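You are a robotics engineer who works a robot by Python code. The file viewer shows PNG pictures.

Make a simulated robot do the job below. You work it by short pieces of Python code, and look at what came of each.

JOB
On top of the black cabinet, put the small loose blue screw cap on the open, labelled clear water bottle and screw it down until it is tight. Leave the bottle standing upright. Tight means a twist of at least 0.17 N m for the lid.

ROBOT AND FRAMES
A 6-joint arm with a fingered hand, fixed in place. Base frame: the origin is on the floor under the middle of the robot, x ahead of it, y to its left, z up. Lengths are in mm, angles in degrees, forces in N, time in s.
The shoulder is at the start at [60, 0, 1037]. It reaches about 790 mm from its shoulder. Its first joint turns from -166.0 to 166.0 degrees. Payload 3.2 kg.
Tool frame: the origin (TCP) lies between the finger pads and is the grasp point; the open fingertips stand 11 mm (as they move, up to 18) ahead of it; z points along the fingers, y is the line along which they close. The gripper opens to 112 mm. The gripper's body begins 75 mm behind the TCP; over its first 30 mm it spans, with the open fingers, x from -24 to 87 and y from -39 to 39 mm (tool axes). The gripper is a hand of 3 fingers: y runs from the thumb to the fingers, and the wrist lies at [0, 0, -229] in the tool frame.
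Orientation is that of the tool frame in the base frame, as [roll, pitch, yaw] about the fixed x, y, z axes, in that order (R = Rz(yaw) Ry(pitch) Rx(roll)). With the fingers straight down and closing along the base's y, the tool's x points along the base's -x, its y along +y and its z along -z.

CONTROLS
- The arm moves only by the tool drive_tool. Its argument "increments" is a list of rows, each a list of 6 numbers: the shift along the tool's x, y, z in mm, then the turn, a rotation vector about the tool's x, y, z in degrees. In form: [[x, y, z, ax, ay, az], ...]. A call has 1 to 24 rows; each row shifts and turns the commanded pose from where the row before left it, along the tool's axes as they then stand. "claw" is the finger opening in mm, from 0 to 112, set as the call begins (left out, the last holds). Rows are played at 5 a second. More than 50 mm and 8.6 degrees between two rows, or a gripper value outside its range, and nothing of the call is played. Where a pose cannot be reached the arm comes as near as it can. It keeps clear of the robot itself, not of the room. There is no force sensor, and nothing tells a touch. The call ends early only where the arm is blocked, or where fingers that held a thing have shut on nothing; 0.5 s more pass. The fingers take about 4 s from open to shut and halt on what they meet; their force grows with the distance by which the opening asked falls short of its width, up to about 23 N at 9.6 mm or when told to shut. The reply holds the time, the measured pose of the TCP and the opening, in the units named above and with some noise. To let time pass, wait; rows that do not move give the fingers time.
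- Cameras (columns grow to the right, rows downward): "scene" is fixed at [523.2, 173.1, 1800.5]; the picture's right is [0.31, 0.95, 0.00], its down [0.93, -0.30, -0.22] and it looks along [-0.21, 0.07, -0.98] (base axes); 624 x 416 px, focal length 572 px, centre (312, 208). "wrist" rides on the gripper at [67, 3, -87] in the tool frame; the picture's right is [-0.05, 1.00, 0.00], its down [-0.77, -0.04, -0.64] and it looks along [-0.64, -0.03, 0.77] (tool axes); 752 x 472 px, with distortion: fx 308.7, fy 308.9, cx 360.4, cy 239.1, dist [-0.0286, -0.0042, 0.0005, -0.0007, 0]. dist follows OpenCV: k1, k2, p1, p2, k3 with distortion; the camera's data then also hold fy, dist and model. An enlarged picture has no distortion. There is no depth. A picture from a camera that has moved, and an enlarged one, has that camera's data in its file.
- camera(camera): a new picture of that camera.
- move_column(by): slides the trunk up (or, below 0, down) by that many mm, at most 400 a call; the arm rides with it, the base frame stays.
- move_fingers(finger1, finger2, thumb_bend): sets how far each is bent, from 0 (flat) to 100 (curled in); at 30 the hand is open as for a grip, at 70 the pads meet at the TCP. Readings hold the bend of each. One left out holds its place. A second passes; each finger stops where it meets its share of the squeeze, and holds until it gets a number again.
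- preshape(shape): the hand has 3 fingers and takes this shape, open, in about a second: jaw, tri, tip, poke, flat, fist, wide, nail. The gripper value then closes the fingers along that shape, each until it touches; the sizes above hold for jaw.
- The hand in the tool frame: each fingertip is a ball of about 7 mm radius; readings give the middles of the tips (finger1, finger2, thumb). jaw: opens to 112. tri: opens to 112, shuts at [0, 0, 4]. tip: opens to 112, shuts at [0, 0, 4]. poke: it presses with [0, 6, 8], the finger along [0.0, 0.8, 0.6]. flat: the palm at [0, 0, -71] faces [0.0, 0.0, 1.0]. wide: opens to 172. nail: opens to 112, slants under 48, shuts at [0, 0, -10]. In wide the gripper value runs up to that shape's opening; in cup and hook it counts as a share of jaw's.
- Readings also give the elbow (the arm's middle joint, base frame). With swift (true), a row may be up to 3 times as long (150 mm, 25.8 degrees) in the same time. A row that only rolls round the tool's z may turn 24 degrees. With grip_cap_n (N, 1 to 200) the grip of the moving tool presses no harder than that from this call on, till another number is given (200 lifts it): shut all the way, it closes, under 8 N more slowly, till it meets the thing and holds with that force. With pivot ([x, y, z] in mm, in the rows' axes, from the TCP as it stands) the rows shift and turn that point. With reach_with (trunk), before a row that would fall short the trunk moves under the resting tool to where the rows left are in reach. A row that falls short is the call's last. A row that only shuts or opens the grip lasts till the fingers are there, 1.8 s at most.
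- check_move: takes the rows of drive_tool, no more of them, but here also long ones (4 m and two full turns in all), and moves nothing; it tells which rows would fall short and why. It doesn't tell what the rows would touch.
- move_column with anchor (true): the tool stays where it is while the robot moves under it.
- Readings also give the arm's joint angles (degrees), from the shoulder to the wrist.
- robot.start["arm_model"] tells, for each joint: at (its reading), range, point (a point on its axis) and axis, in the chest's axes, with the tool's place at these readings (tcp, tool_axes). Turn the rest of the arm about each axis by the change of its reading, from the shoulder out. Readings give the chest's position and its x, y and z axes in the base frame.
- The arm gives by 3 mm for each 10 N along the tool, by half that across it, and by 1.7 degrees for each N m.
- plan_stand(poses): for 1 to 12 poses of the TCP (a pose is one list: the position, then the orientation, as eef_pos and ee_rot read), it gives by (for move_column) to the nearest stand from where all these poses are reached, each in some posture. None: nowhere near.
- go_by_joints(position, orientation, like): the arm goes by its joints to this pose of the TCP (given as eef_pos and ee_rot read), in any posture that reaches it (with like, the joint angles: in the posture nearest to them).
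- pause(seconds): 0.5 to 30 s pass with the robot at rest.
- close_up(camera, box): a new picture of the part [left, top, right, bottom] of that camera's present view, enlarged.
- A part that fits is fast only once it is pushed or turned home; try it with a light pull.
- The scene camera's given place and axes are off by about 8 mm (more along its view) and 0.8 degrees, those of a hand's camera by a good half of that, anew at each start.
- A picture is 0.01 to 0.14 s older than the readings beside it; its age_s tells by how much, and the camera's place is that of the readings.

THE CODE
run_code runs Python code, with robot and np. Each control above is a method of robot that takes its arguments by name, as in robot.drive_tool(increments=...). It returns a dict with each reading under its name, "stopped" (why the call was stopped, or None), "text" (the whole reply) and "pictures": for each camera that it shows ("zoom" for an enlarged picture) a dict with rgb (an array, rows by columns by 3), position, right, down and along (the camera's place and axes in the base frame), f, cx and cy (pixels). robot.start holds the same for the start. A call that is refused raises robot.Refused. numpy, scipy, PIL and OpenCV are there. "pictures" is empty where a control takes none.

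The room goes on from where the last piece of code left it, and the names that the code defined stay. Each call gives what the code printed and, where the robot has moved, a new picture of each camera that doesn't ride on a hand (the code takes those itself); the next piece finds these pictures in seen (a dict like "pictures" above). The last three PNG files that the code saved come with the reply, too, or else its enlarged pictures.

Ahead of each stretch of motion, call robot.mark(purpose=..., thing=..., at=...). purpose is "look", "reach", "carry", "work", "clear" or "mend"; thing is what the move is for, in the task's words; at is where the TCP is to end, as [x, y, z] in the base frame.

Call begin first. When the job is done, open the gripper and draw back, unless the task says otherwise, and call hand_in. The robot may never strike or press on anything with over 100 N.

Request:
begin()

```text
The code runs in /workdir/runs/start0.
t: 0.0
eef_pos: [275.0, 42.6, 1237.5]
ee_rot: [179.9, 0.0, -180.0]
width: 111.9
shape: jaw
bend: [30.0, 30.0, 30.0]
fingertips: [[10.3, 61.9, 5.2], [-9.7, 62.5, 5.2], [-0.4, -62.9, 4.7]]
joint angles: [-11.0, -8.1, 0.0, 75.4, -59.8, 147.7, -138.8]
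elbow: [53.7, -3.5, 1332.4]
trunk travel left (down, up): [-520.0, 70.0]
chest position: [-0.9, -0.4, 1037.3]
chest axes: [[1.0, 0.0, 0.0001], [0.0, 1.0, -0.0001], [-0.0001, 0.0001, 1.0]]
at 0 s; pictures: scene
```

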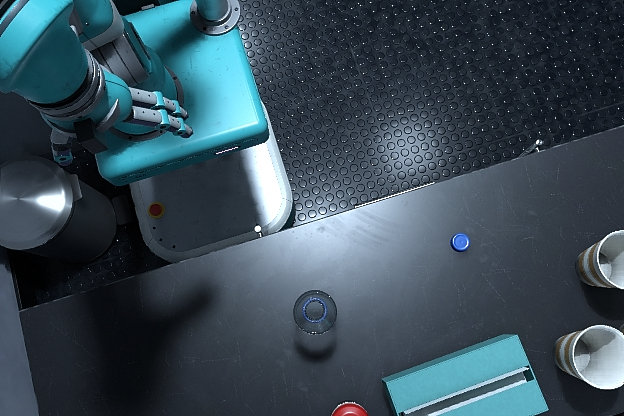

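```python
from PIL import Image
s=robot.start
print({k:v for k,v in s.items() if k not in('pictures',)})
for k,v in s['pictures'].items(): print(k,{a:b for a,b in v.items() if a!='rgb'})
r=robot.close_up(camera='scene',box=[265,275,365,375]); zb=r['pictures']['zoom']; print({a:b for a,b in zb.items() if a!='rgb'},zb['rgb'].shape)
Image.fromarray(zb['rgb']).save('zb.png')
r=robot.close_up(camera='scene',box=[425,212,495,272]); zc=r['pictures']['zoom']; print({a:b for a,b in zc.items() if a!='rgb'},zc['rgb'].shape)
Image.fromarray(zc['rgb']).save('zc.png')
r=robot.camera(camera='wrist'); w0=r['pictures']['wrist']; print({a:b for a,b in w0.items() if a!='rgb'})
Image.fromarray(w0['rgb']).save('w0.png')
```

```text
{'stopped': None, 'text': 't: 0.0\neef_pos: [275.0, 42.6, 1237.5]\nee_rot: [179.9, 0.0, -180.0]\nwidth: 111.9\nshape: jaw\nbend: [30.0, 30.0, 30.0]\nfingertips: [[10.3, 61.9, 5.2], [-9.7, 62.5, 5.2], [-0.4, -62.9, 4.7]]\njoint angles: [-11.0, -8.1, 0.0, 75.4, -59.8, 147.7, -138.8]\nelbow: [53.7, -3.5, 1332.4]\ntrunk travel left (down, up): [-520.0, 70.0]\nchest position: [-0.9, -0.4, 1037.3]\nchest axes: [[1.0, 0.0, 0.0001], [0.0, 1.0, -0.0001], [-0.0001, 0.0001, 1.0]]', 't': 0.0, 'eef_pos': [275.0, 42.6, 1237.5], 'ee_rot': [179.9, 0.0, -180.0], 'width': 111.9, 'shape': 'jaw', 'bend': [30.0, 30.0, 30.0], 'fingertips': [[10.3, 61.9, 5.2], [-9.7, 62.5, 5.2], [-0.4, -62.9, 4.7]], 'joint angles': [-11.0, -8.1, 0.0, 75.4, -59.8, 147.7, -138.8], 'elbow': [53.7, -3.5, 1332.4], 'trunk travel left (down, up)': [-520.0, 70.0], 'chest position': [-0.9, -0.4, 1037.3], 'chest axes': [[1.0, 0.0, 0.0001], [0.0, 1.0, -0.0001], [-0.0001, 0.0001, 1.0]], 'arm_model': {'at': [-10.98, -8.08, 0.0, 75.42, -59.82, 147.68, -138.84], 'range': [[-164.0, 164.0], [-84.0, 118.0], [0.0, 0.0],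 [2.0, 147.0], [-164.0, 164.0], [-164.0, 164.0], [-172.0, 172.0]], 'point': [[60.0, -0.1, -152.2], [60.1, -0.1, 0.1], [47.8, -2.5, 87.9], [52.2, -1.6, 297.7], [115.1, 10.6, 361.1], [276.1, 41.8, 429.6], [276.2, 41.9, 359.6]], 'axis': [[-0.0001, 0.0001, -1.0], [-0.1904, 0.9817, 0.0001], [0.0, 0.0, 0.0], [-0.1904, 0.9817, 0.0001], [0.906, 0.1757, 0.3851], [0.6533, 0.5702, -0.4981], [0.0014, 0.002, -1.0]], 'slides': [False, False, False, False, False, False, False], 'tcp': [276.4, 42.2, 200.8], 'tool_axes': [[-1.0, 0.0011, -0.0014], [0.0011, 1.0, 0.0019], [0.0014, 0.002, -1.0]]}}
scene {'position': array([ 523.2,  173.1, 1800.5]), 'right': array([0.3086, 0.9512, 0.    ]), 'down': array([ 0.9281, -0.3011, -0.2193]), 'along': array([-0.2086,  0.0677, -0.9757]), 'f': 571.5, 'cx': 312.0, 'cy': 208.0, 'age_s': 0.037}
wrist {'position': array([ 209.4,   46.5, 1325.2]), 'right': array([0.0476, 0.9989, 0.0021]), 'down': array([ 0.769 , -0.0379,  0.6382]), 'along': array([ 0.6375, -0.0288, -0.7699]), 'f': 308.7, 'cx': 360.4, 'cy': 239.1, 'fy': 308.9, 'dist': array([-0.0286, -0.0042,  0.0005, -0.0007,  0.    ]), 'model': 'radial', 'age_s': 0.029}
{'position': array([ 523.2,  173.1, 1800.5]), 'right': array([0.3086, 0.9512, 0.    ]), 'down': array([ 0.9281, -0.3011, -0.2193]), 'along': array([-0.2086,  0.0677, -0.9757]), 'f': 2377.3, 'cx': 299.5, 'cy': -278.7, 'age_s': 0.037} (416, 624, 3)
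{'position': array([ 523.2,  173.1, 1800.5]), 'right': array([0.3086, 0.9512, 0.    ]), 'down': array([ 0.9281, -0.3011, -0.2193]), 'along': array([-0.2086,  0.0677, -0.9757]), 'f': 3962.2, 'cx': -714.1, 'cy': -27.7, 'age_s': 0.037} (416, 624, 3)
{'position': array([ 209.4,   46.5, 1325.2]), 'right': array([0.0476, 0.9989, 0.0021]), 'down': array([ 0.769 , -0.0379,  0.6382]), 'along': array([ 0.6375, -0.0288, -0.7699]), 'f': 308.7, 'cx': 360.4, 'cy': 239.1, 'fy': 308.9, 'dist': array([-0.0286, -0.0042,  0.0005, -0.0007,  0.    ]), 'model': 'radial', 'age_s': 0.029}
at 0 s; pictures: zb.png, zc.png, w0.png
```

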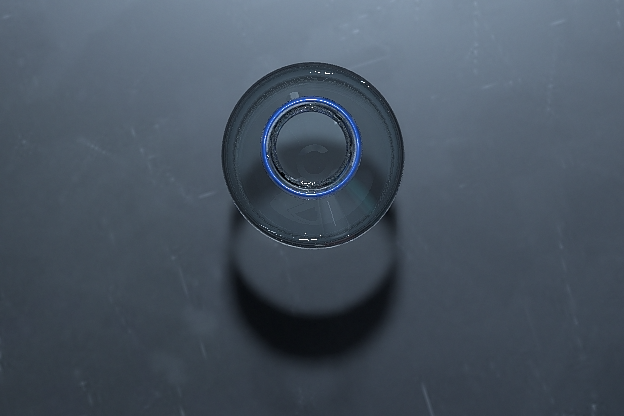

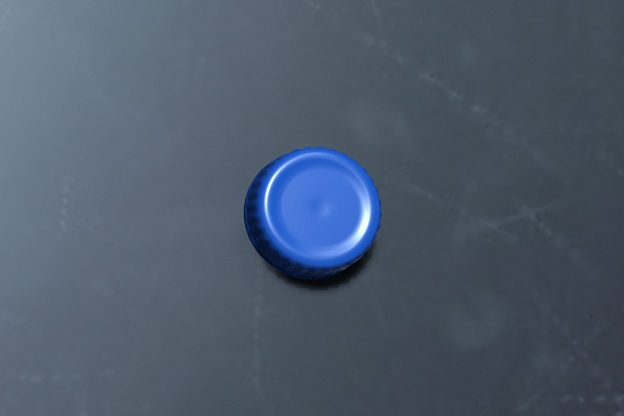

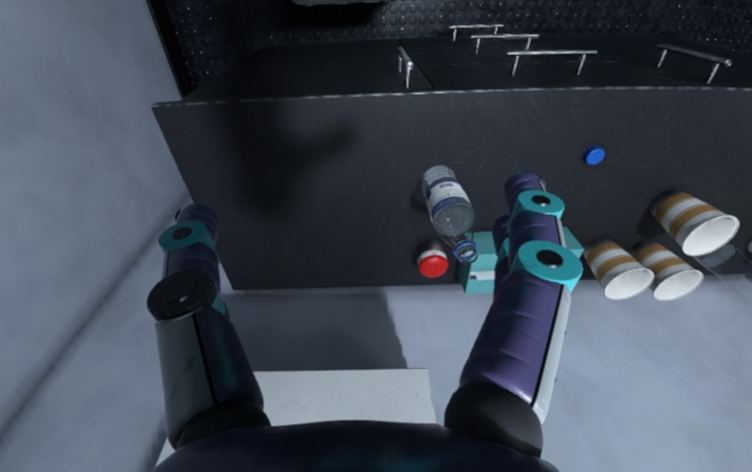

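```python
r=robot.close_up(camera='wrist',box=[385,155,515,285]); wb=r['pictures']['zoom']; print({a:b for a,b in wb.items() if a!='rgb'},wb['rgb'].shape)
Image.fromarray(wb['rgb']).save('wb.png')
r=robot.close_up(camera='wrist',box=[555,126,635,186]); wc=r['pictures']['zoom']; print({a:b for a,b in wc.items() if a!='rgb'},wc['rgb'].shape)
Image.fromarray(wc['rgb']).save('wc.png')
sc=robot.camera(camera='scene')['pictures']['scene']
Image.fromarray(sc['rgb']).resize((1248,832),Image.LANCZOS).save('sc.png')
```

```text
{'position': array([ 209.4,   46.5, 1325.2]), 'right': array([0.0476, 0.9989, 0.0021]), 'down': array([ 0.769 , -0.0379,  0.6382]), 'along': array([ 0.6375, -0.0288, -0.7699]), 'f': 1109.2, 'cx': 50.8, 'cy': 305.5, 'age_s': 0.029} (472, 752, 3)
{'position': array([ 209.4,   46.5, 1325.2]), 'right': array([0.0476, 0.9989, 0.0021]), 'down': array([ 0.769 , -0.0379,  0.6382]), 'along': array([ 0.6375, -0.0288, -0.7699]), 'f': 2302.9, 'cx': -1422.7, 'cy': 874.0, 'age_s': 0.029} (472, 752, 3)
at 0 s; pictures: wb.png, wc.png, sc.png
```

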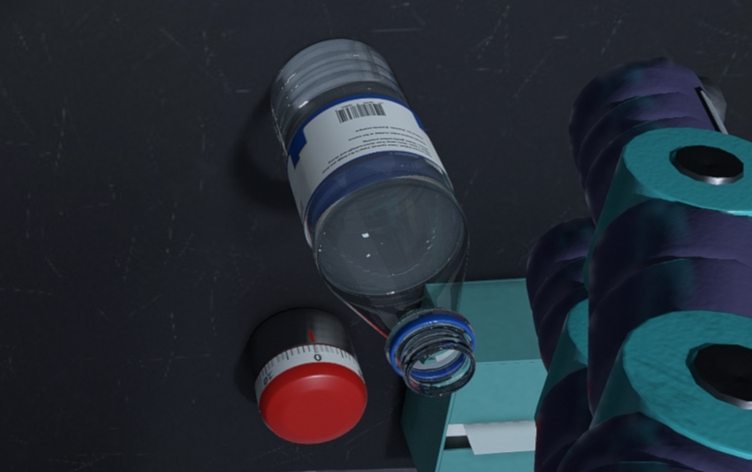

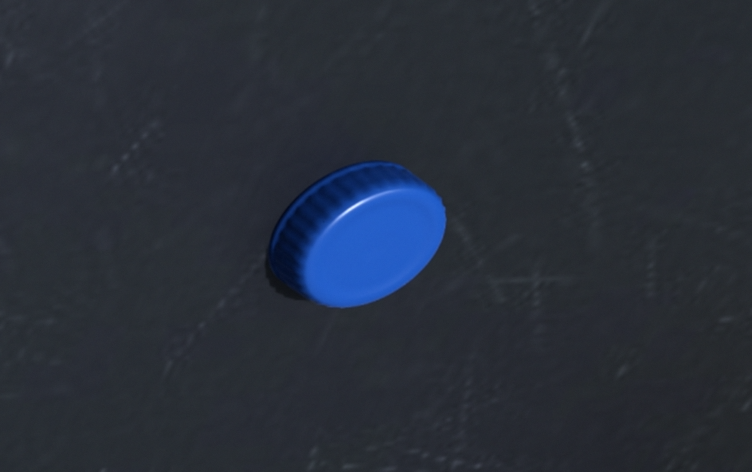

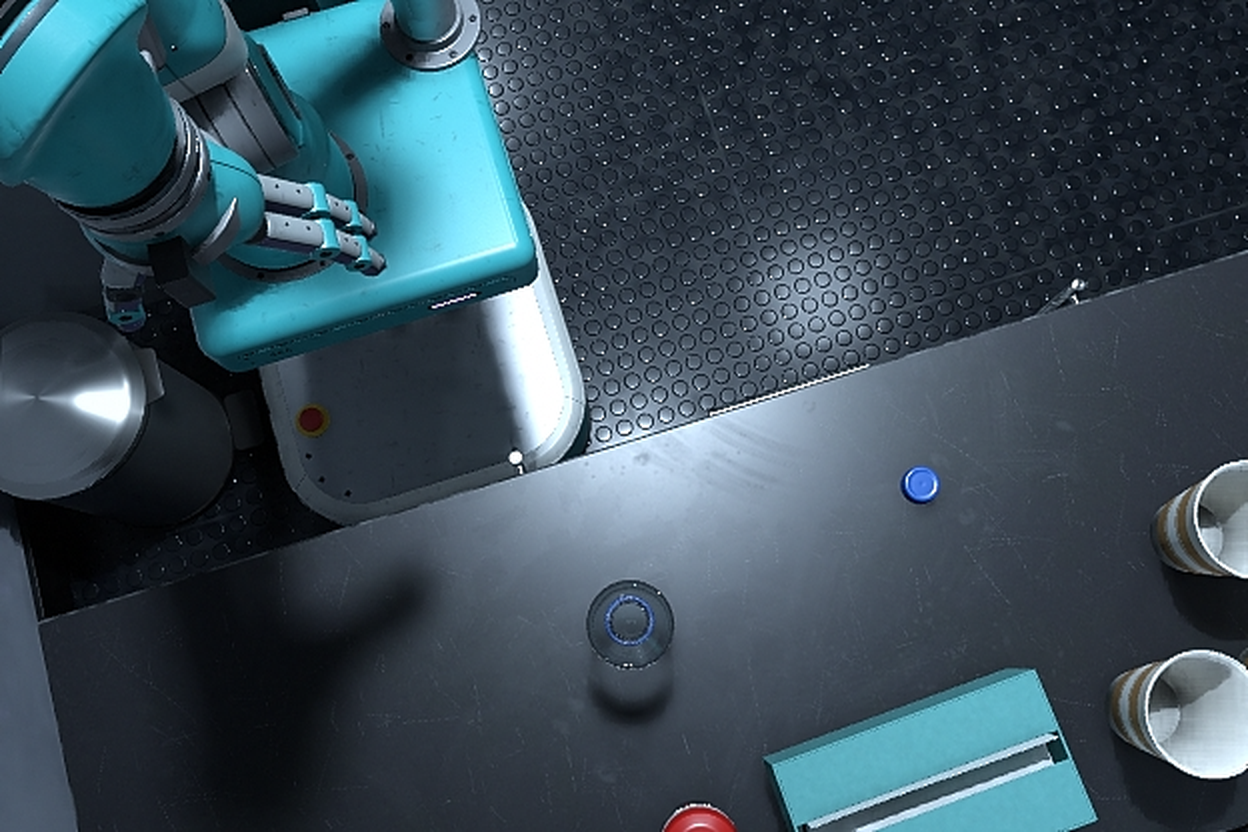

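```python
import cv2
from scipy.spatial.transform import Rotation as Rot
def ray(p,u,v):
    if 'dist' in p:
        K=np.array([[p['f'],0,p['cx']],[0,p['fy'],p['cy']],[0,0,1]])
        x,y=cv2.undistortPoints(np.array([[[u,v]]],float),K,np.array(p['dist']))[0,0]
    else: x,y=(u-p['cx'])/p['f'],(v-p['cy'])/p['f']
    d=x*p['right']+y*p['down']+p['along']
    return np.array(p['position']),d/np.linalg.norm(d)
def tri(*rs):
    A=np.zeros((3,3));b=np.zeros(3)
    for o,d in rs:
        M=np.eye(3)-np.outer(d,d);A+=M;b+=M@o
    X=np.linalg.solve(A,b)
    return X,[round(float(np.linalg.norm(np.cross(X-o,d))),1) for o,d in rs]
def atz(r,z):
    o,d=r;return o+d*(z-o[2])/d[2]
def proj(p,X):
    d=np.atleast_2d(X)-p['position']
    x=d@p['right']/(d@p['along']);y=d@p['down']/(d@p['along'])
    if 'dist' in p:
        k1,k2,p1,p2,k3=p['dist'];r2=x*x+y*y;s=1+k1*r2+k2*r2*r2
        x,y=x*s+2*p1*x*y+p2*(r2+2*x*x),y*s+p1*(r2+2*y*y)+2*p2*x*y
    return np.c_[x*p['f']+p['cx'],y*p.get('fy',p['f'])+p['cy']]
cap,e=tri(ray(zc,320,207),ray(wc,375,248));print('cap',cap,e)
mouth,e=tri(ray(zb,311,147),ray(wb,440,370));print('mouth',mouth,e)
ring,e=tri(ray(zb,312,148),ray(wb,430,342));print('ring',ring,e)
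print('cap d',122/zc['f']*((cap-zc['position'])@zc['along']))
print('mouth d',84/zb['f']*((mouth-zc['position'])@zc['along']),'ring',100/zb['f']*((ring-zc['position'])@zc['along']))
print('corner',tri(ray(sc,20,311),ray(w0,153,105)))
for z in (840,850,860,870,880):print(z,atz(ray(wb,335,95),z),atz(ray(zb,313,157),z), atz(ray(sc,312,222),z),atz(ray(w0,440,93),z))
```

```text
cap [455.74458667 462.89457626 818.98838882] [7.7, 7.7]
mouth [ 493.97734858  182.32628069 1025.1813405 ] [5.2, 5.2]
ring [ 493.79066529  182.75015185 1009.7828421 ] [5.3, 5.3]
cap d 30.524668837963095
mouth d 26.967023913778615 ring 32.73843576582135
corner (array([ 333.00348884, -278.52585561,  831.95302074]), [0.8, 0.8])
840 [483.88584824 174.18163103 840.        ] [488.453925   190.04048291 840.        ] [341.23301288 232.15903396 840.        ] [337.00471639 159.23794222 840.        ]
850 [478.22867907 171.55010525 850.        ] [488.81567487 189.86411141 850.        ] [343.1275156  231.54415594 850.        ] [334.37477582 156.91440672 850.        ]
860 [472.5715099  168.91857946 860.        ] [489.17742474 189.6877399  860.        ] [345.02201833 230.92927792 860.        ] [331.74483525 154.59087123 860.        ]
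870 [466.91434073 166.28705368 870.        ] [489.53917461 189.5113684  870.        ] [346.91652106 230.3143999  870.        ] [329.11489468 152.26733573 870.        ]
880 [461.25717155 163.6555279  880.        ] [489.90092448 189.3349969  880.        ] [348.81102379 229.69952188 880.        ] [326.48495411 149.94380024 880.        ]
at 0 s; pictures: none, as the robot has not moved
```

```python
from scipy.optimize import least_squares
am=s['arm_model']
def fk(q):
    R=np.array(am['tool_axes']).T.copy();p=np.array(am['tcp'],float)
    for i in reversed(range(7)):
        a=np.array(am['axis'][i]);
        if np.linalg.norm(a)<.5: continue
        Q=Rot.from_rotvec(a/np.linalg.norm(a)*np.radians(q[i]-am['at'][i])).as_matrix();c=np.array(am['point'][i])
        p=c+Q@(p-c);R=Q@R
    return p,R
def RR(e): return Rot.from_euler('xyz',e,degrees=True).as_matrix()
def ik(p,R,q0,chest=np.array([-0.9,-0.4,1037.3])):
    def f(q):
        a,B=fk(q);return np.r_[a+chest-p,300*Rot.from_matrix(B@R.T).as_rotvec(),q[2]]
    r=least_squares(f,q0);return r.x,np.abs(r.fun).max()
q0=np.array(s['joint angles'])
np.set_printoptions(precision=2,suppress=True,linewidth=160)
for P in ([456,463,930],[456,463,825],[470,380,1060],[494,182,1070],[494,182,1030]):
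  for yaw in (180,200,220):
    print(P,yaw,*ik(np.array(P),RR([180,0,yaw]),q0))
for nm,u,v,z in (('cup1 base',590,265,810),('cup1 rim',598,258,920),('box',517,335,880),('box',383,379,880),('timer',349,402,860)):print(nm,atz(ray(sc,u,v),z))
```

```text
[456, 463, 930] 180 [-49.43  71.9    0.    13.92 -34.29 107.46 -74.85] 28.84508321440927
[456, 463, 930] 200 [-49.43  71.9   -0.    13.91 -34.29 107.46 -94.85] 28.847246186246537
[456, 463, 930] 220 [ -49.44   71.9    -0.     13.92  -34.29  107.46 -114.85] 28.847494798826915
[456, 463, 825] 180 [-49.43  81.95   0.    13.91 -28.77  95.33 -69.34] 23.626936216429897
[456, 463, 825] 200 [-49.43  81.95   0.    13.91 -28.77  95.33 -89.34] 23.6287372647609
[456, 463, 825] 220 [ -49.43   81.95   -0.     13.92  -28.77   95.33 -109.34] 23.629231528106175
[470, 380, 1060] 180 [-42.81  58.61  -0.    13.92 -46.23 128.79 -93.42] 23.262249801086
[470, 380, 1060] 200 [ -42.81   58.61   -0.     13.92  -46.23  128.79 -113.42] 23.26297821820367
[470, 380, 1060] 220 [ -42.81   58.61   -0.     13.92  -46.23  128.79 -133.42] 23.262179751166684
[494, 182, 1070] 180 [ -22.78   39.35   -0.     46.17  -38.65  115.95 -105.88] 3.878382813632561e-14
[494, 182, 1070] 200 [ -22.78   39.35    0.     46.17  -38.65  115.95 -125.88] 8.682054686792692e-14
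[494, 182, 1070] 220 [ -22.78   39.35    0.     46.17  -38.65  115.95 -145.88] 2.2737367544323206e-13
[494, 182, 1030] 180 [-22.78  37.85   0.    57.65 -31.64 101.86 -98.87] 1.7053025658242404e-13
[494, 182, 1030] 200 [ -22.78   37.85    0.     57.65  -31.64  101.86 -118.87] 6.406281308608662e-10
[494, 182, 1030] 220 [ -22.78   37.85   -0.     57.65  -31.64  101.86 -138.87] 6.172682182459651e-10
cup1 base [557.04 669.92 810.  ]
cup1 rim [547.13 630.99 920.  ]
box [620.55 480.39 880.  ]
box [618.17 257.77 880.  ]
timer [636.43 197.35 860.  ]
at 0 s; pictures: none, as the robot has not moved
```

```python
def Rt(yaw,tilt): # fingers lean outward (toward tool -x) by tilt
    return RR([180,0,yaw])@Rot.from_euler('y',-tilt,degrees=True).as_matrix()
def eul(R): return Rot.from_matrix(R).as_euler('xyz',degrees=True)
print(Rt(229.4,15))
def row(p0,R0,p1,R1): return list(map(float,np.r_[R0.T@(np.array(p1)-p0),np.degrees(Rot.from_matrix(R0.T@R1).as_rotvec())]))
p0=np.array(s['eef_pos']);R0=RR(s['ee_rot'])
for t in (0,12,13,14,15,16,18,20):
    P=np.array([456,463,820.]);R=Rt(229.4,t)
    print(t,*ik(P,R,q0))
    try: print('   ',robot.check_move(increments=[row(p0,R0,P,R)])['text'])
    except Exception as ex: print(ex)
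print(robot.plan_stand(poses=[[456,463,820]+list(eul(Rt(229.4,15)))])['text'])
```

```text
[[-0.63 -0.76  0.17]
 [-0.73  0.65  0.2 ]
 [-0.26  0.   -0.97]]
0 [ -49.43   82.44   -0.     13.91  -28.51   94.71 -118.48] 23.58413715670474
    would fall short: row 1 (row 1: the arm is stretched; short by 72.0 mm and 6.0 degrees; no clear posture reaches the last pose from here; it does with the tool turned by [23.0, -20.0, 0.0] degrees about the base axes; with reach_with the robot looks for a place from which the rows are in reach)
fingertips at the last pose, as now bent (base frame): [[405.0, 495.0, 815.0], [418.0, 511.0, 815.0], [506.0, 422.0, 817.0]]
12 [ -49.44   82.83    0.     13.91  -24.4    84.38 -114.36] 0.6980759865614345
    every row is in reach
fingertips at the last pose, as now bent (base frame): [[406.0, 496.0, 813.0], [418.0, 511.0, 818.0], [507.0, 422.0, 817.0]]
13 [ -49.44   77.84   -0.     24.7   -21.37   76.03 -111.32] 1.1368683772161603e-13
    every row is in reach
fingertips at the last pose, as now bent (base frame): [[406.0, 496.0, 813.0], [418.0, 511.0, 818.0], [507.0, 422.0, 817.0]]
14 [ -49.44   74.87   -0.     31.22  -19.45   70.41 -109.41] 2.1600499167107046e-12
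    every row is in reach
fingertips at the last pose, as now bent (base frame): [[406.0, 497.0, 813.0], [419.0, 511.0, 818.0], [507.0, 422.0, 817.0]]
15 [ -49.44   72.79    0.     35.88  -18.03   66.05 -107.98] 2.2737367544323206e-13
    every row is in reach
fingertips at the last pose, as now bent (base frame): [[406.0, 497.0, 813.0], [419.0, 511.0, 818.0], [507.0, 422.0, 817.0]]
16 [ -49.44   71.11    0.     39.7   -16.82   62.25 -106.77] 2.2737367544323206e-13
    every row is in reach
fingertips at the last pose, as now bent (base frame): [[406.0, 497.0, 813.0], [419.0, 511.0, 818.0], [507.0, 422.0, 817.0]]
18 [ -49.44   68.42   -0.     45.97  -14.78   55.55 -104.72] 1.8463018870378907e-13
    every row is in reach
fingertips at the last pose, as now bent (base frame): [[406.0, 497.0, 813.0], [419.0, 511.0, 819.0], [507.0, 422.0, 817.0]]
20 [ -49.44   66.28   -0.     51.16  -13.02   49.54 -102.96] 3.8824055081931874e-10
    every row is in reach
fingertips at the last pose, as now bent (base frame): [[406.0, 497.0, 812.0], [419.0, 511.0, 819.0], [507.0, 423.0, 817.0]]
by: None
at 0 s; pictures: scene
```

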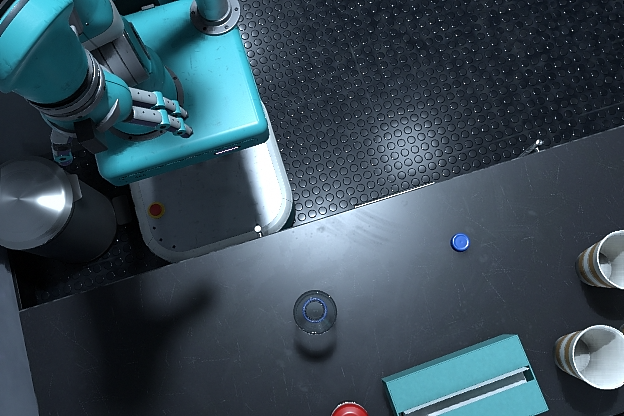

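```python
from scipy.spatial.transform import Slerp
camp=R0.T@(w0['position']-p0); camR=R0.T@np.c_[w0['right'],w0['down'],w0['along']]
print(camp,camR)
def vcam(p,R):
    c=dict(w0);c['position']=p+R@camp;M=R@camR;c['right'],c['down'],c['along']=M.T;return c
def path(p0,R0,wps,step=40,ang=7):
    rows=[];poses=[];p,R=np.array(p0,float),R0
    for w in wps:
        p1,R1=np.array(w[0],float),w[1]; st=w[2] if len(w)>2 else step
        n=int(max(1,np.ceil(np.linalg.norm(p1-p)/st),np.ceil(np.degrees(Rot.from_matrix(R.T@R1).magnitude())/ang)))
        sl=Slerp([0,1],Rot.from_matrix([R,R1]));pa=p.copy()
        for i in range(1,n+1):
            pn=pa+(p1-pa)*i/n;Rn=sl(i/n).as_matrix();rows.append(row(p,R,pn,Rn));p,R=pn,Rn;poses.append((p,R))
    return rows,poses
B=np.array([443,448,885.])
for f in (.4,.45,.5,.55):
    P=p0+(B-p0)*f;R=Rt(180+49.4*f,14*f);c=vcam(P,R)
    print(f,P,proj(c,np.array([mouth,cap,[494,182,810]])).tolist(),ik(P,R,q0))
```

```text
[ 65.6    4.05 -87.69] [[-0.05 -0.77 -0.64]
 [ 1.   -0.04 -0.03]
 [-0.   -0.64  0.77]]
0.4 [ 342.2   204.76 1096.5 ] [[280.0257240717551, 288.9961443592566], [508.4291518620555, 187.54678694712976], [308.7476435099053, 155.4617625954528]] (array([-37.05,   6.04,   0.  ,  92.16, -28.77,  91.21, -99.46]), np.float64(2.2737367544323206e-13))
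0.45 [ 350.6   225.03 1078.88] [[242.58599212452688, 292.39023397440417], [496.77673899865493, 188.84701292331175], [287.3589864165852, 147.27510783242823]] (array([-38.86,   9.35,   0.  ,  91.83, -27.08,  86.49, -98.11]), np.float64(5.684341886080802e-14))
0.5 [ 359.    245.3  1061.25] [[197.986145470743, 296.0826164469557], [485.124570173179, 189.55027071645137], [263.82708364169895, 137.1834552207357]] (array([-40.47,  12.89,  -0.  ,  90.99, -25.6 ,  82.19, -97.2 ]), np.float64(2.2737367544323206e-13))
0.55 [ 367.4   265.57 1043.62] [[142.98490474764975, 300.3698365702032], [473.4595987964013, 189.64711143680483], [237.512769081219, 124.74217262495932]] (array([-41.91,  16.64,  -0.  ,  89.63, -24.29,  78.3 , -96.7 ]), np.float64(1.1368683772161603e-13))
at 0 s; pictures: none, as the robot has not moved
```

```python
cmd=[p0.copy(),R0.copy()];log=[]
def go(wps,step=40,ang=7,extra=0,**kw):
    global last
    rows,poses=path(cmd[0],cmd[1],wps,step,ang)
    rows+= [[0.]*6]*extra
    r=robot.drive_tool(increments=rows,**kw);last=r
    cmd[0],cmd[1]=poses[-1][0].copy(),poses[-1][1].copy()
    rep(r);return r
def rep(r):
    log.append((cmd[0].copy(),cmd[1].copy(),r))
    print(r['text']);print('stopped',r['stopped'],'cmd',cmd[0],eul(cmd[1]),'err',np.array(r['eef_pos'])-cmd[0],np.degrees(Rot.from_matrix(RR(r['ee_rot'])@cmd[1].T).as_rotvec()))
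def zoom(cam,pic,X,hw,name=None):
    u,v=proj(pic,X)[0];H,W=pic['rgb'].shape[:2];hh=hw*H/W
    u=min(max(u,hw),W-hw);v=min(max(v,hh),H-hh)
    z=robot.close_up(camera=cam,box=[float(u-hw),float(v-hh),float(u+hw),float(v+hh)])['pictures']['zoom']
    if name: Image.fromarray(z['rgb']).save(name+'.png')
    return z
def shot(cam='wrist',name=None):
    z=robot.camera(camera=cam)['pictures'][cam]
    if name: Image.fromarray(z['rgb']).save(name+'.png')
    return z
A=p0+(B-p0)*.42
robot.mark(purpose='reach',thing='blue screw cap',at=[456,463,818])
r=go([(A,Rt(201,12))])
w1=shot(name='w1');w1b=zoom('wrist',w1,mouth-[0,0,8],63,'w1b');w1c=zoom('wrist',w1,cap,63,'w1c')
```

```text
t: 1.7
eef_pos: [348.7, 212.1, 1088.4]
ee_rot: [-179.8, 12.0, -159.2]
width: 111.9
shape: jaw
bend: [30.0, 30.0, 30.0]
fingertips: [[10.3, 61.9, 5.2], [-9.7, 62.5, 5.2], [-0.4, -62.9, 4.7]]
joint angles: [-38.9, 3.1, 0.0, 98.5, -26.7, 79.3, -93.2]
elbow: [100.0, 32.0, 1329.7]
joints allow a turn about the tool's z of: [260.0, -70.0]
trunk travel left (down, up): [-520.0, 70.0]
chest position: [-1.1, -0.6, 1037.3]
chest axes: [[1.0, 0.0, 0.0003], [0.0, 1.0, 0.0001], [-0.0003, -0.0001, 1.0]]
stopped None cmd [ 345.56  212.87 1089.45] [ 180.   12. -159.] err [ 3.14 -0.77 -1.05] [-0.18 -0.07 -0.24]
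at 2 s; pictures: scene, w1.png, w1b.png, w1c.png
```

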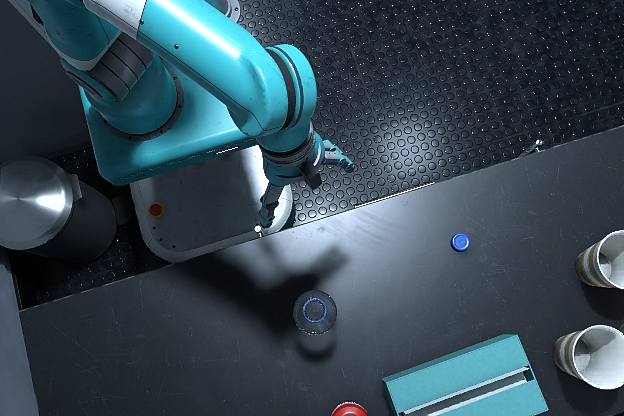

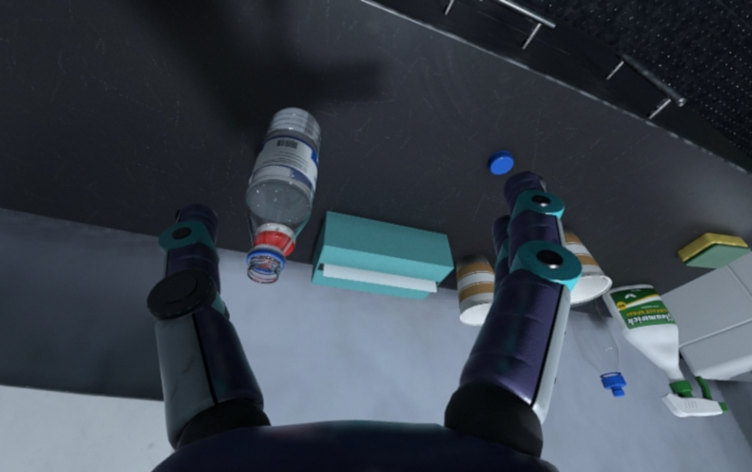

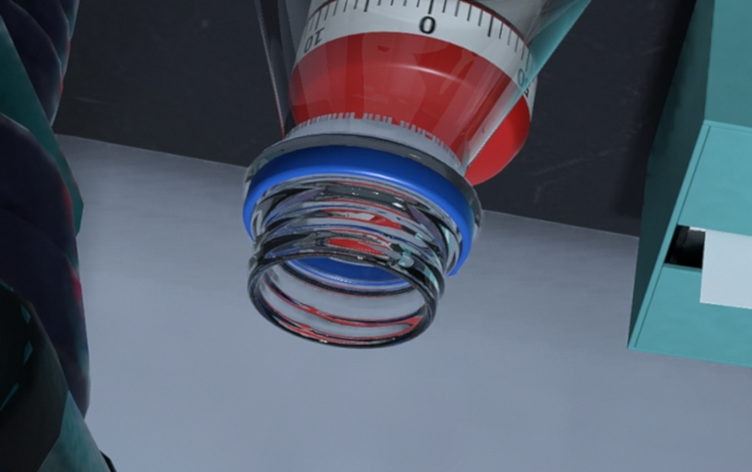

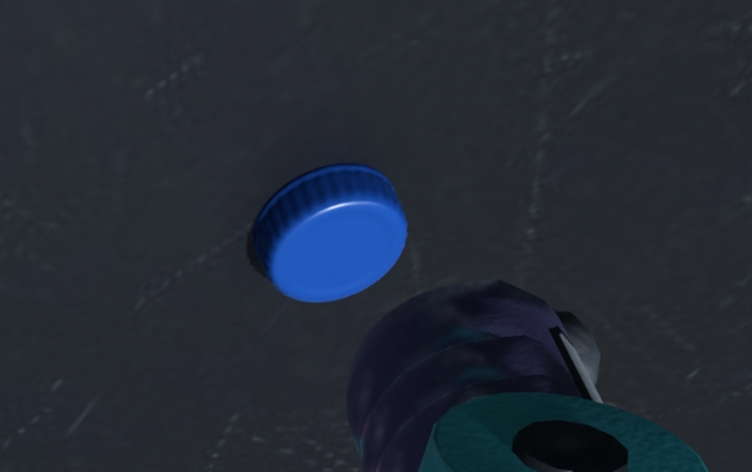

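```python
for z in (w1,w1b,w1c):print(z['position'],z['along'],z['f'])
for i in range(4):
    rr=robot.camera(camera='wrist');print(rr.get('t'),rr.get('eef_pos'),rr.get('ee_rot'),rr.get('joint angles'),rr['pictures']['wrist']['position'])
print(fk(r['joint angles'])[0]+r['chest position'])
cr=[ray(zc,320,207),ray(wc,375,248),ray(w1c,338,251)]
mr=[ray(zb,311,147),ray(wb,440,370),ray(w1b,343,296)]
for rs in (cr,mr):
    print(tri(*rs),tri(*rs[1:]),tri(rs[0],rs[2]))
```

```text
[ 268.4  187.2 1160. ] [ 0.74  0.25 -0.62] 308.7
[ 268.4  187.2 1160. ] [ 0.74  0.25 -0.62] 1825.2
[ 268.4  187.2 1160. ] [ 0.74  0.25 -0.62] 1781.5
None None None None [ 268.4  187.2 1160. ]
None None None None [ 268.4  187.2 1160. ]
None None None None [ 268.4  187.2 1160. ]
None None None None [ 268.4  187.2 1160. ]
[ 346.91  211.83 1087.72]
(array([457.1 , 460.32, 820.62]), [10.0, 5.5, 4.6]) (array([457.36, 452.36, 824.57]), [0.9, 0.9]) (array([455.39, 461.6 , 823.36]), [7.3, 7.3])
(array([ 493.48,  181.14, 1027.21]), [6.1, 4.5, 1.8]) (array([ 497.44,  178.63, 1024.68]), [1.1, 1.1]) (array([ 491.94,  183.29, 1029.03]), [3.8, 3.8])
at 2 s; pictures: none, as the robot has not moved
```

```python
Rg=Rt(228.8,13)
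B=np.array([457,453,820.])-55*Rg[:,2]
r=go([(B,Rg)],claw=62,extra=1)
w2=shot(name='w2');w2c=zoom('wrist',w2,np.array([457,453,820.]),70,'w2c')
s2=zoom('scene',sc,np.array([450,455,850.]),70,'s2')
```

```text
t: 4.2
eef_pos: [448.1, 445.4, 876.5]
ee_rot: [180.0, 12.9, -131.3]
width: 62.0
shape: jaw
bend: [48.0, 48.0, 48.0]
fingertips: [[10.5, 37.2, 3.9], [-10.5, 36.5, 4.8], [-0.5, -38.8, 3.6]]
joint angles: [-48.9, 63.3, 0.0, 42.8, -19.9, 71.6, -109.5]
elbow: [242.4, 210.1, 1137.8]
joints allow a turn about the tool's z of: [280.0, -60.0]
trunk travel left (down, up): [-520.0, 70.0]
chest position: [-0.7, -0.1, 1037.3]
chest axes: [[1.0, 0.0, -0.0001], [0.0, 1.0, -0.0004], [0.0001, 0.0004, 1.0]]
stopped None cmd [448.85 443.69 873.59] [ 180.    13.  -131.2] err [-0.75  1.71  2.91] [-0.08  0.07 -0.1 ]
at 4 s; pictures: scene, w2.png, w2c.png, s2.png
```

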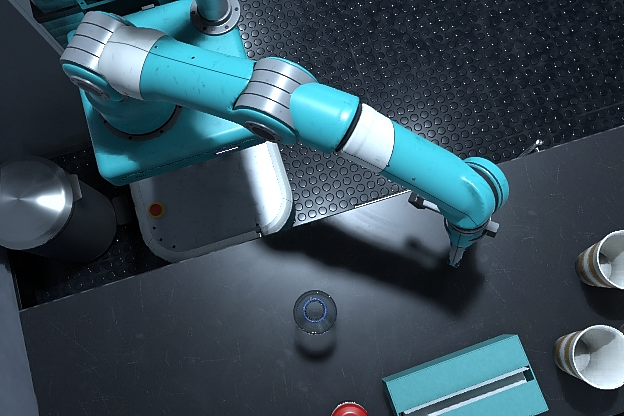

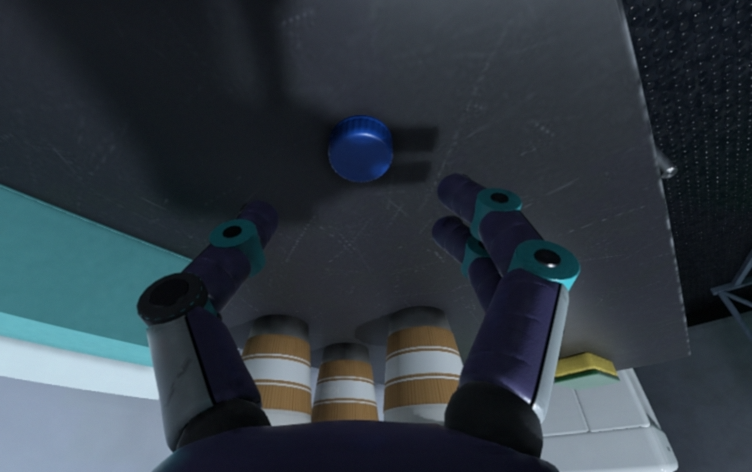

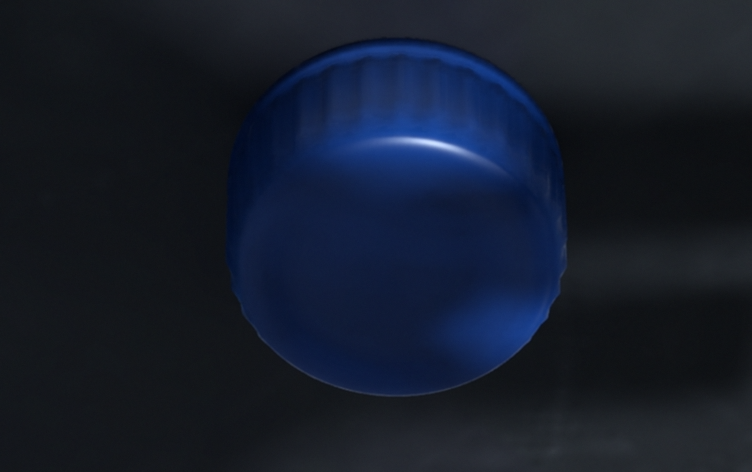

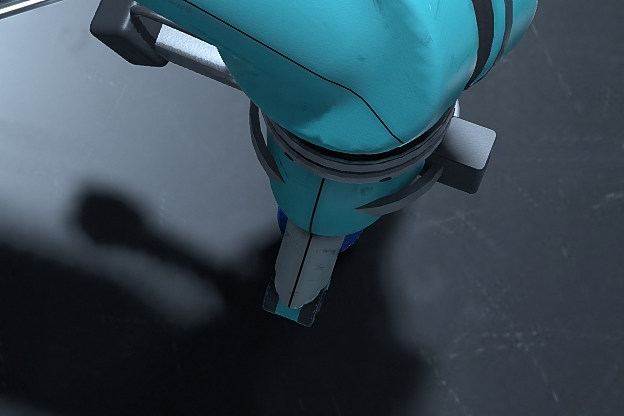

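```python
def pose(r): return np.array(r['eef_pos']),RR(r['ee_rot'])
def circ(c,rad,R=np.eye(3),n=90):
    a=np.linspace(0,2*np.pi,n);return np.array(c)+rad*(np.outer(np.cos(a),R[:,0])+np.outer(np.sin(a),R[:,1]))
def draw(pic,curves,name,gain=1.0):
    im=(255*(pic['rgb']/255.)**(1/gain)).astype(np.uint8).copy()
    for C in curves:
        for u,v in proj(pic,C):
            if abs(u)<3000 and abs(v)<3000: cv2.circle(im,(int(round(u)),int(round(v))),1,(255,255,0),-1)
    if name: Image.fromarray(im).save(name+'.png')
    return im
def ball(pic,c,rad=7):
    d=c-pic['position'];d/=np.linalg.norm(d);a=np.cross(d,[0,0,1.]);a/=np.linalg.norm(a)
    return np.vstack([circ(c,rad,np.c_[a,np.cross(d,a),d],40),c])
r2=r;p2,R2=pose(r2);tips=[p2+R2@np.array(t) for t in r2['fingertips']]
print(fk(r['joint angles'])[0]+r['chest position'], R2.T@(w2['position']-p2))
z=zoom('wrist',w2,p2+R2@[0,0,10],150);draw(z,[ball(z,t) for t in tips],'a',1.6)
zf=zoom('wrist',w2,(tips[0]+tips[1])/2,85);draw(zf,[ball(z,t) for t in tips],'b',1.6)
zt=zoom('wrist',w2,tips[2],70);draw(zt,[ball(z,t) for t in tips],'c',1.6)
cr.append(ray(w2c,398,265));print(tri(*cr[1:]),tri(*cr[2:]))
print(ray(w2c,398,265))
```

```text
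[448.38 445.34 877.22] [ 64.84   2.94 -87.38]
(array([461.41, 459.41, 815.59]), [0.8, 1.4, 1.3]) (array([458.63, 456.37, 820.78]), [1.2, 1.2])
(array([391.3, 385.2, 947.2]), array([ 0.41,  0.45, -0.79]))
at 4 s; pictures: a.png, b.png, c.png
```

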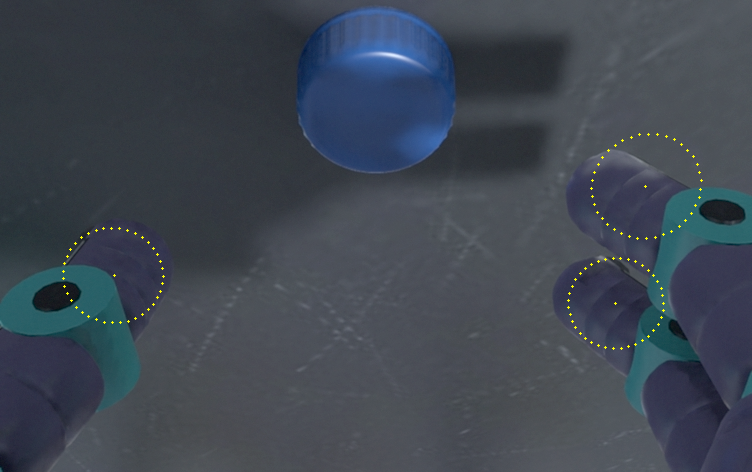

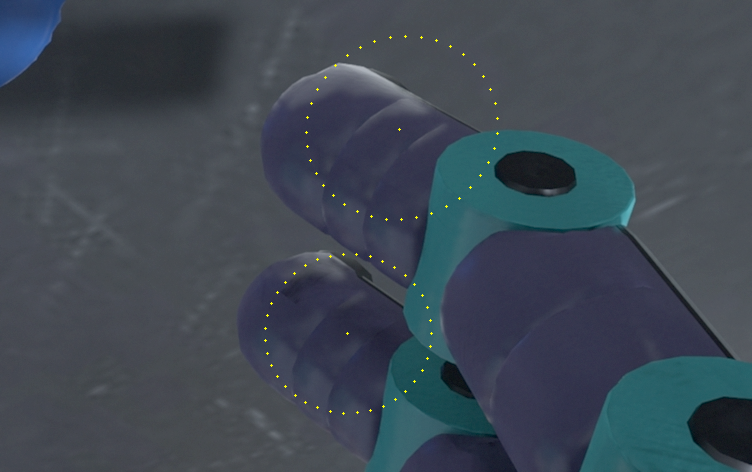

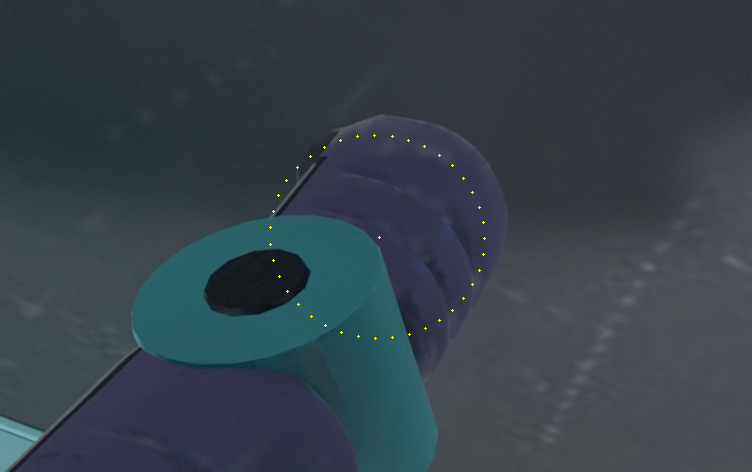

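```python
camp=np.array([67,3,-87.])
for c,w in ((p0,w0),(A,w1),(B,w2)):
    M=np.c_[w['right'],w['down'],w['along']];Rr=M@camR.T
    print(w['position']-Rr@camp, c, eul(Rr))
def rect(pic,z=805,x0=330,x1=640,y0=100,y1=680,res=0.5):
    xs=np.arange(x0,x1,res);ys=np.arange(y0,y1,res);Y,X=np.meshgrid(ys,xs)
    P=np.c_[X.ravel(),Y.ravel(),np.full(X.size,z)];uv=proj(pic,P).astype(np.float32)
    d=P-pic['position'];uv[(d@pic['along'])/np.linalg.norm(d,axis=1)<.45]=-10
    return cv2.remap(pic['rgb'],uv[:,0].reshape(X.shape),uv[:,1].reshape(X.shape),cv2.INTER_CUBIC)
def hp(im,sg=5):
    g=cv2.cvtColor(im,cv2.COLOR_RGB2GRAY).astype(np.float32);return cv2.GaussianBlur(g,(0,0),1.0)-cv2.GaussianBlur(g,(0,0),sg)
ims=[np.clip(128+hp(rect(w))*20,0,255).astype(np.uint8) for w in (w0,w1,w2,sc)]
Image.fromarray(np.vstack([np.hstack(ims[:2]),np.hstack(ims[2:])])).resize((1740,930)).save('a.png')
```

```text
[ 276.4    43.65 1238.19] [ 275.    42.6 1237.5] [ 179.9   -0.  -180. ]
[ 347.53  213.74 1088.58] [ 345.56  212.87 1089.45] [-179.76   11.82 -159.14]
[449.27 446.75 877.08] [448.85 443.69 873.59] [ 179.88   12.71 -131.37]
at 4 s; pictures: a.png
```

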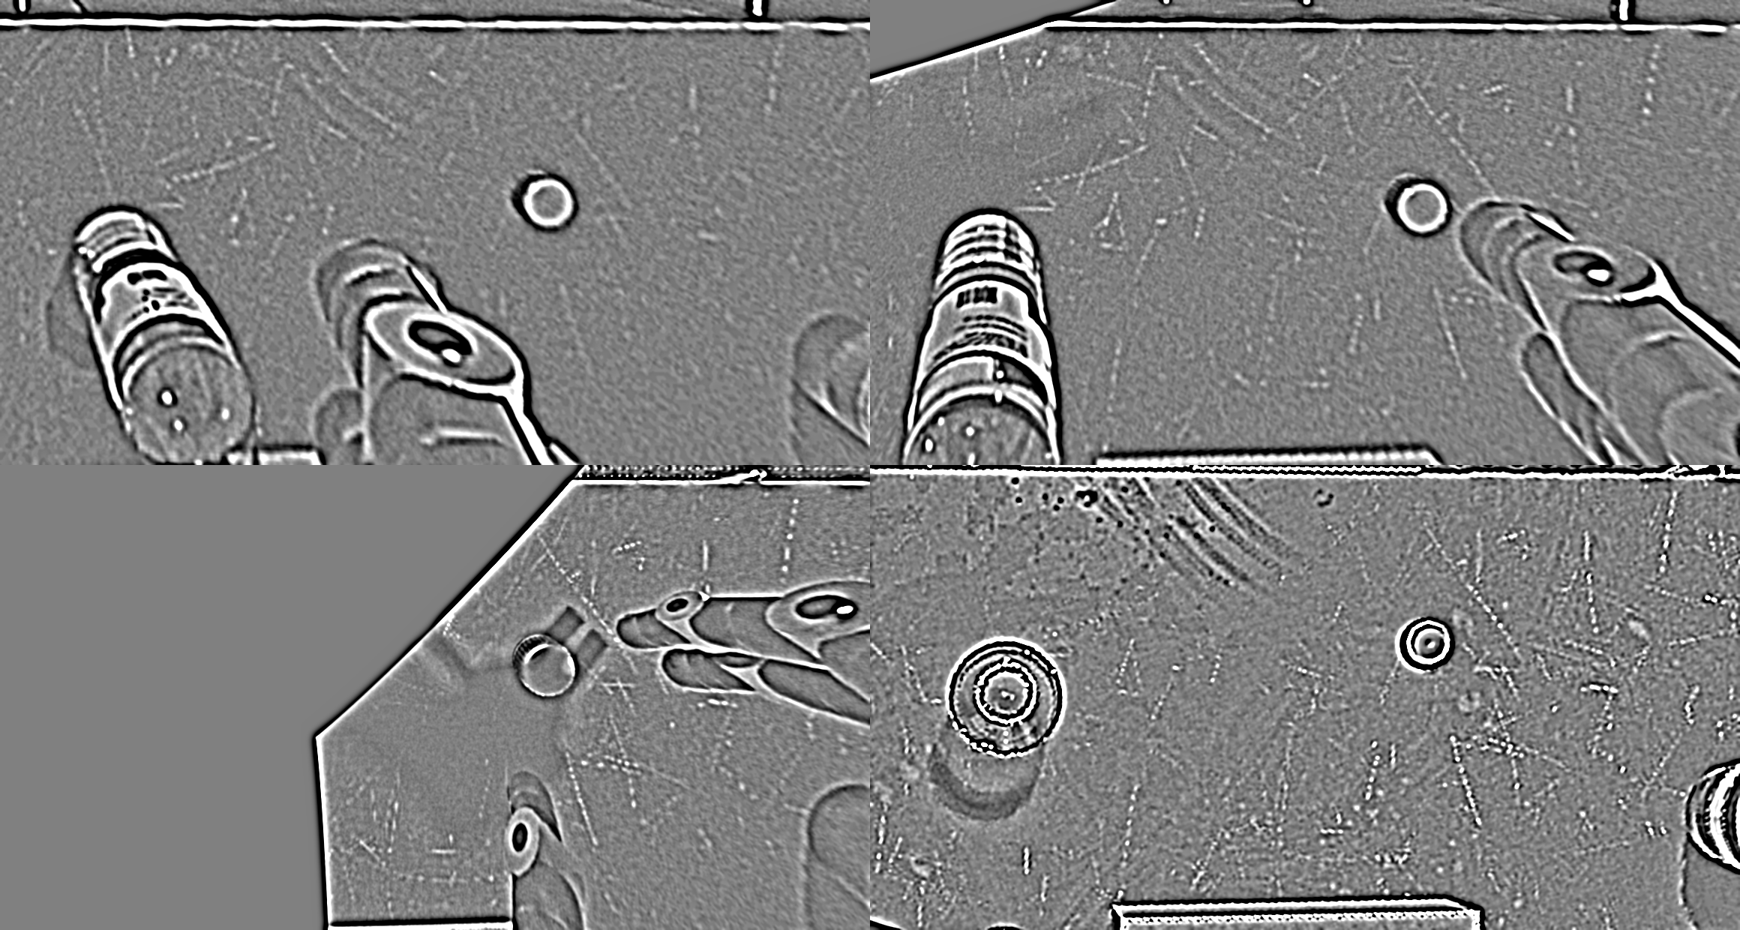

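```python
RX=dict(x0=320,x1=700,y0=-280,y1=720,res=0.5)
def match(pa,pb,z=805,hw=45,sr=36,stride=40,thr=.4,RX=RX,blur=1.6):
    def prep(p):
        im=rect(p,z,**RX);g=cv2.cvtColor(im,cv2.COLOR_RGB2GRAY).astype(np.float32)
        h=cv2.GaussianBlur(g,(0,0),blur)-cv2.GaussianBlur(g,(0,0),6)
        hsv=cv2.cvtColor(cv2.GaussianBlur(im,(0,0),3),cv2.COLOR_RGB2HSV)
        bad=(g==0)|(hsv[...,1]>95)
        return np.clip(h,-4,4),bad
    a,ba=prep(pa);b,bb=prep(pb);out=[]
    for i in range(hw+sr,a.shape[0]-hw-sr,stride):
        for j in range(hw+sr,a.shape[1]-hw-sr,stride):
            if ba[i-hw:i+hw,j-hw:j+hw].any() or bb[i-hw:i+hw,j-hw:j+hw].any():continue
            m=cv2.matchTemplate(b[i-hw-sr:i+hw+sr,j-hw-sr:j+hw+sr],a[i-hw:i+hw,j-hw:j+hw],cv2.TM_CCOEFF_NORMED)
            k,l=np.unravel_index(m.argmax(),m.shape);pk=m[k,l]
            if pk<thr or min(k,l)<1 or max(k,l)>2*sr-1:continue
            m2=m.copy();m2[max(0,k-6):k+7,max(0,l-6):l+7]=0
            if m2.max()>.72*pk:continue
            dk=.5*(m[k-1,l]-m[k+1,l])/(m[k-1,l]-2*pk+m[k+1,l]);dl=.5*(m[k,l-1]-m[k,l+1])/(m[k,l-1]-2*pk+m[k,l+1])
            Pa=np.array([RX['x0']+i*RX['res'],RX['y0']+j*RX['res'],z]);Pb=Pa+RX['res']*np.array([k+dk-sr,l+dl-sr,0])
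            out.append((proj(pa,Pa)[0],proj(pb,Pb)[0],Pa,Pb-Pa,pk))
    return out
V={'w0':w0,'w1':w1,'w2':w2,'sc':sc};MT={}
for a,b in (('w0','w1'),('w0','w2'),('w1','w2'),('w0','sc'),('w1','sc'),('w2','sc')):
    MT[a,b]=m=match(V[a],V[b]);print(a,b,len(m))
    for x in m[::max(1,len(m)//8)]:print('   ',x[2][:2],x[3][:2],round(x[4],2))
```

```text
w0 w1 184
    [380.5 200.5] [1.37 0.26] 0.7
    [380.5 660.5] [1.63 5.47] 0.56
    [400.5 600.5] [1.66 4.86] 0.68
    [420.5 620.5] [2.4  5.61] 0.5
    [460.5 -19.5] [ 1.39 -1.6 ] 0.44
    [480.5 -59.5] [ 1.9  -2.06] 0.55
    [500.5 120.5] [ 2.19 -1.43] 0.44
    [560.5  20.5] [ 2.31 -1.79] 0.63
w0 w2 18
    [380.5 500.5] [-3.62  5.02] 0.5
    [380.5 600.5] [-4.19 10.47] 0.61
    [380.5 660.5] [-4.16 13.66] 0.41
    [400.5 500.5] [-3.1   4.15] 0.55
    [520.5 500.5] [2.57 4.11] 0.45
    [520.5 600.5] [2.8  8.49] 0.44
    [540.5 500.5] [2.79 3.98] 0.53
    [540.5 580.5] [2.81 8.14] 0.47
    [560.5 500.5] [3.36 4.08] 0.56
w1 w2 16
    [380.5 500.5] [-5.08  1.61] 0.75
    [380.5 540.5] [-5.21  2.57] 0.68
    [380.5 580.5] [-5.9   3.96] 0.79
    [380.5 620.5] [-5.84  5.79] 0.73
    [380.5 660.5] [-5.32  7.48] 0.56
    [400.5 500.5] [-4.7   1.15] 0.78
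    [500.5 400.5] [-1.1  -2.12] 0.46
    [580.5 360.5] [ 1.43 -2.94] 0.64
w0 sc 110
    [ 380.5 -239.5] [-12.73   9.18] 0.53
    [380.5 600.5] [-10.4   16.35] 0.5
    [400.5 580.5] [-10.23  15.72] 0.47
    [440.5  80.5] [-11.09  10.29] 0.4
    [460.5 300.5] [-10.24  11.9 ] 0.42
    [480.5  40.5] [-11.26   9.82] 0.42
    [500.5  40.5] [-11.     9.84] 0.42
    [520.5 100.5] [-10.5    9.74] 0.5
    [560.5  40.5] [-11.47   8.62] 0.4
w1 sc 174
    [380.5 420.5] [-12.24  11.22] 0.47
    [400.5 580.5] [-11.73  11.41] 0.59
    [440.5 560.5] [-12.04  11.14] 0.54
    [460.5 580.5] [-11.82  11.12] 0.43
    [500.5 -39.5] [-13.38  11.19] 0.74
    [520.5  20.5] [-13.33  10.94] 0.7
    [540.5  60.5] [-12.93  10.57] 0.5
    [560.5 280.5] [-12.51  10.19] 0.54
    [580.5 400.5] [-12.13  10.61] 0.47
w2 sc 52
    [380.5 500.5] [-6.96  9.77] 0.76
    [380.5 620.5] [-6.48  5.81] 0.72
    [520.5 500.5] [-11.38   9.33] 0.71
    [520.5 620.5] [-10.49   6.11] 0.61
    [540.5 580.5] [-11.16   7.49] 0.64
    [560.5 540.5] [-11.82   8.63] 0.7
    [580.5 360.5] [-13.66  13.1 ] 0.66
    [600.5 540.5] [-12.85   8.26] 0.52
    [620.5 580.5] [-13.33   7.37] 0.41
at 4 s; pictures: none, as the robot has not moved
```

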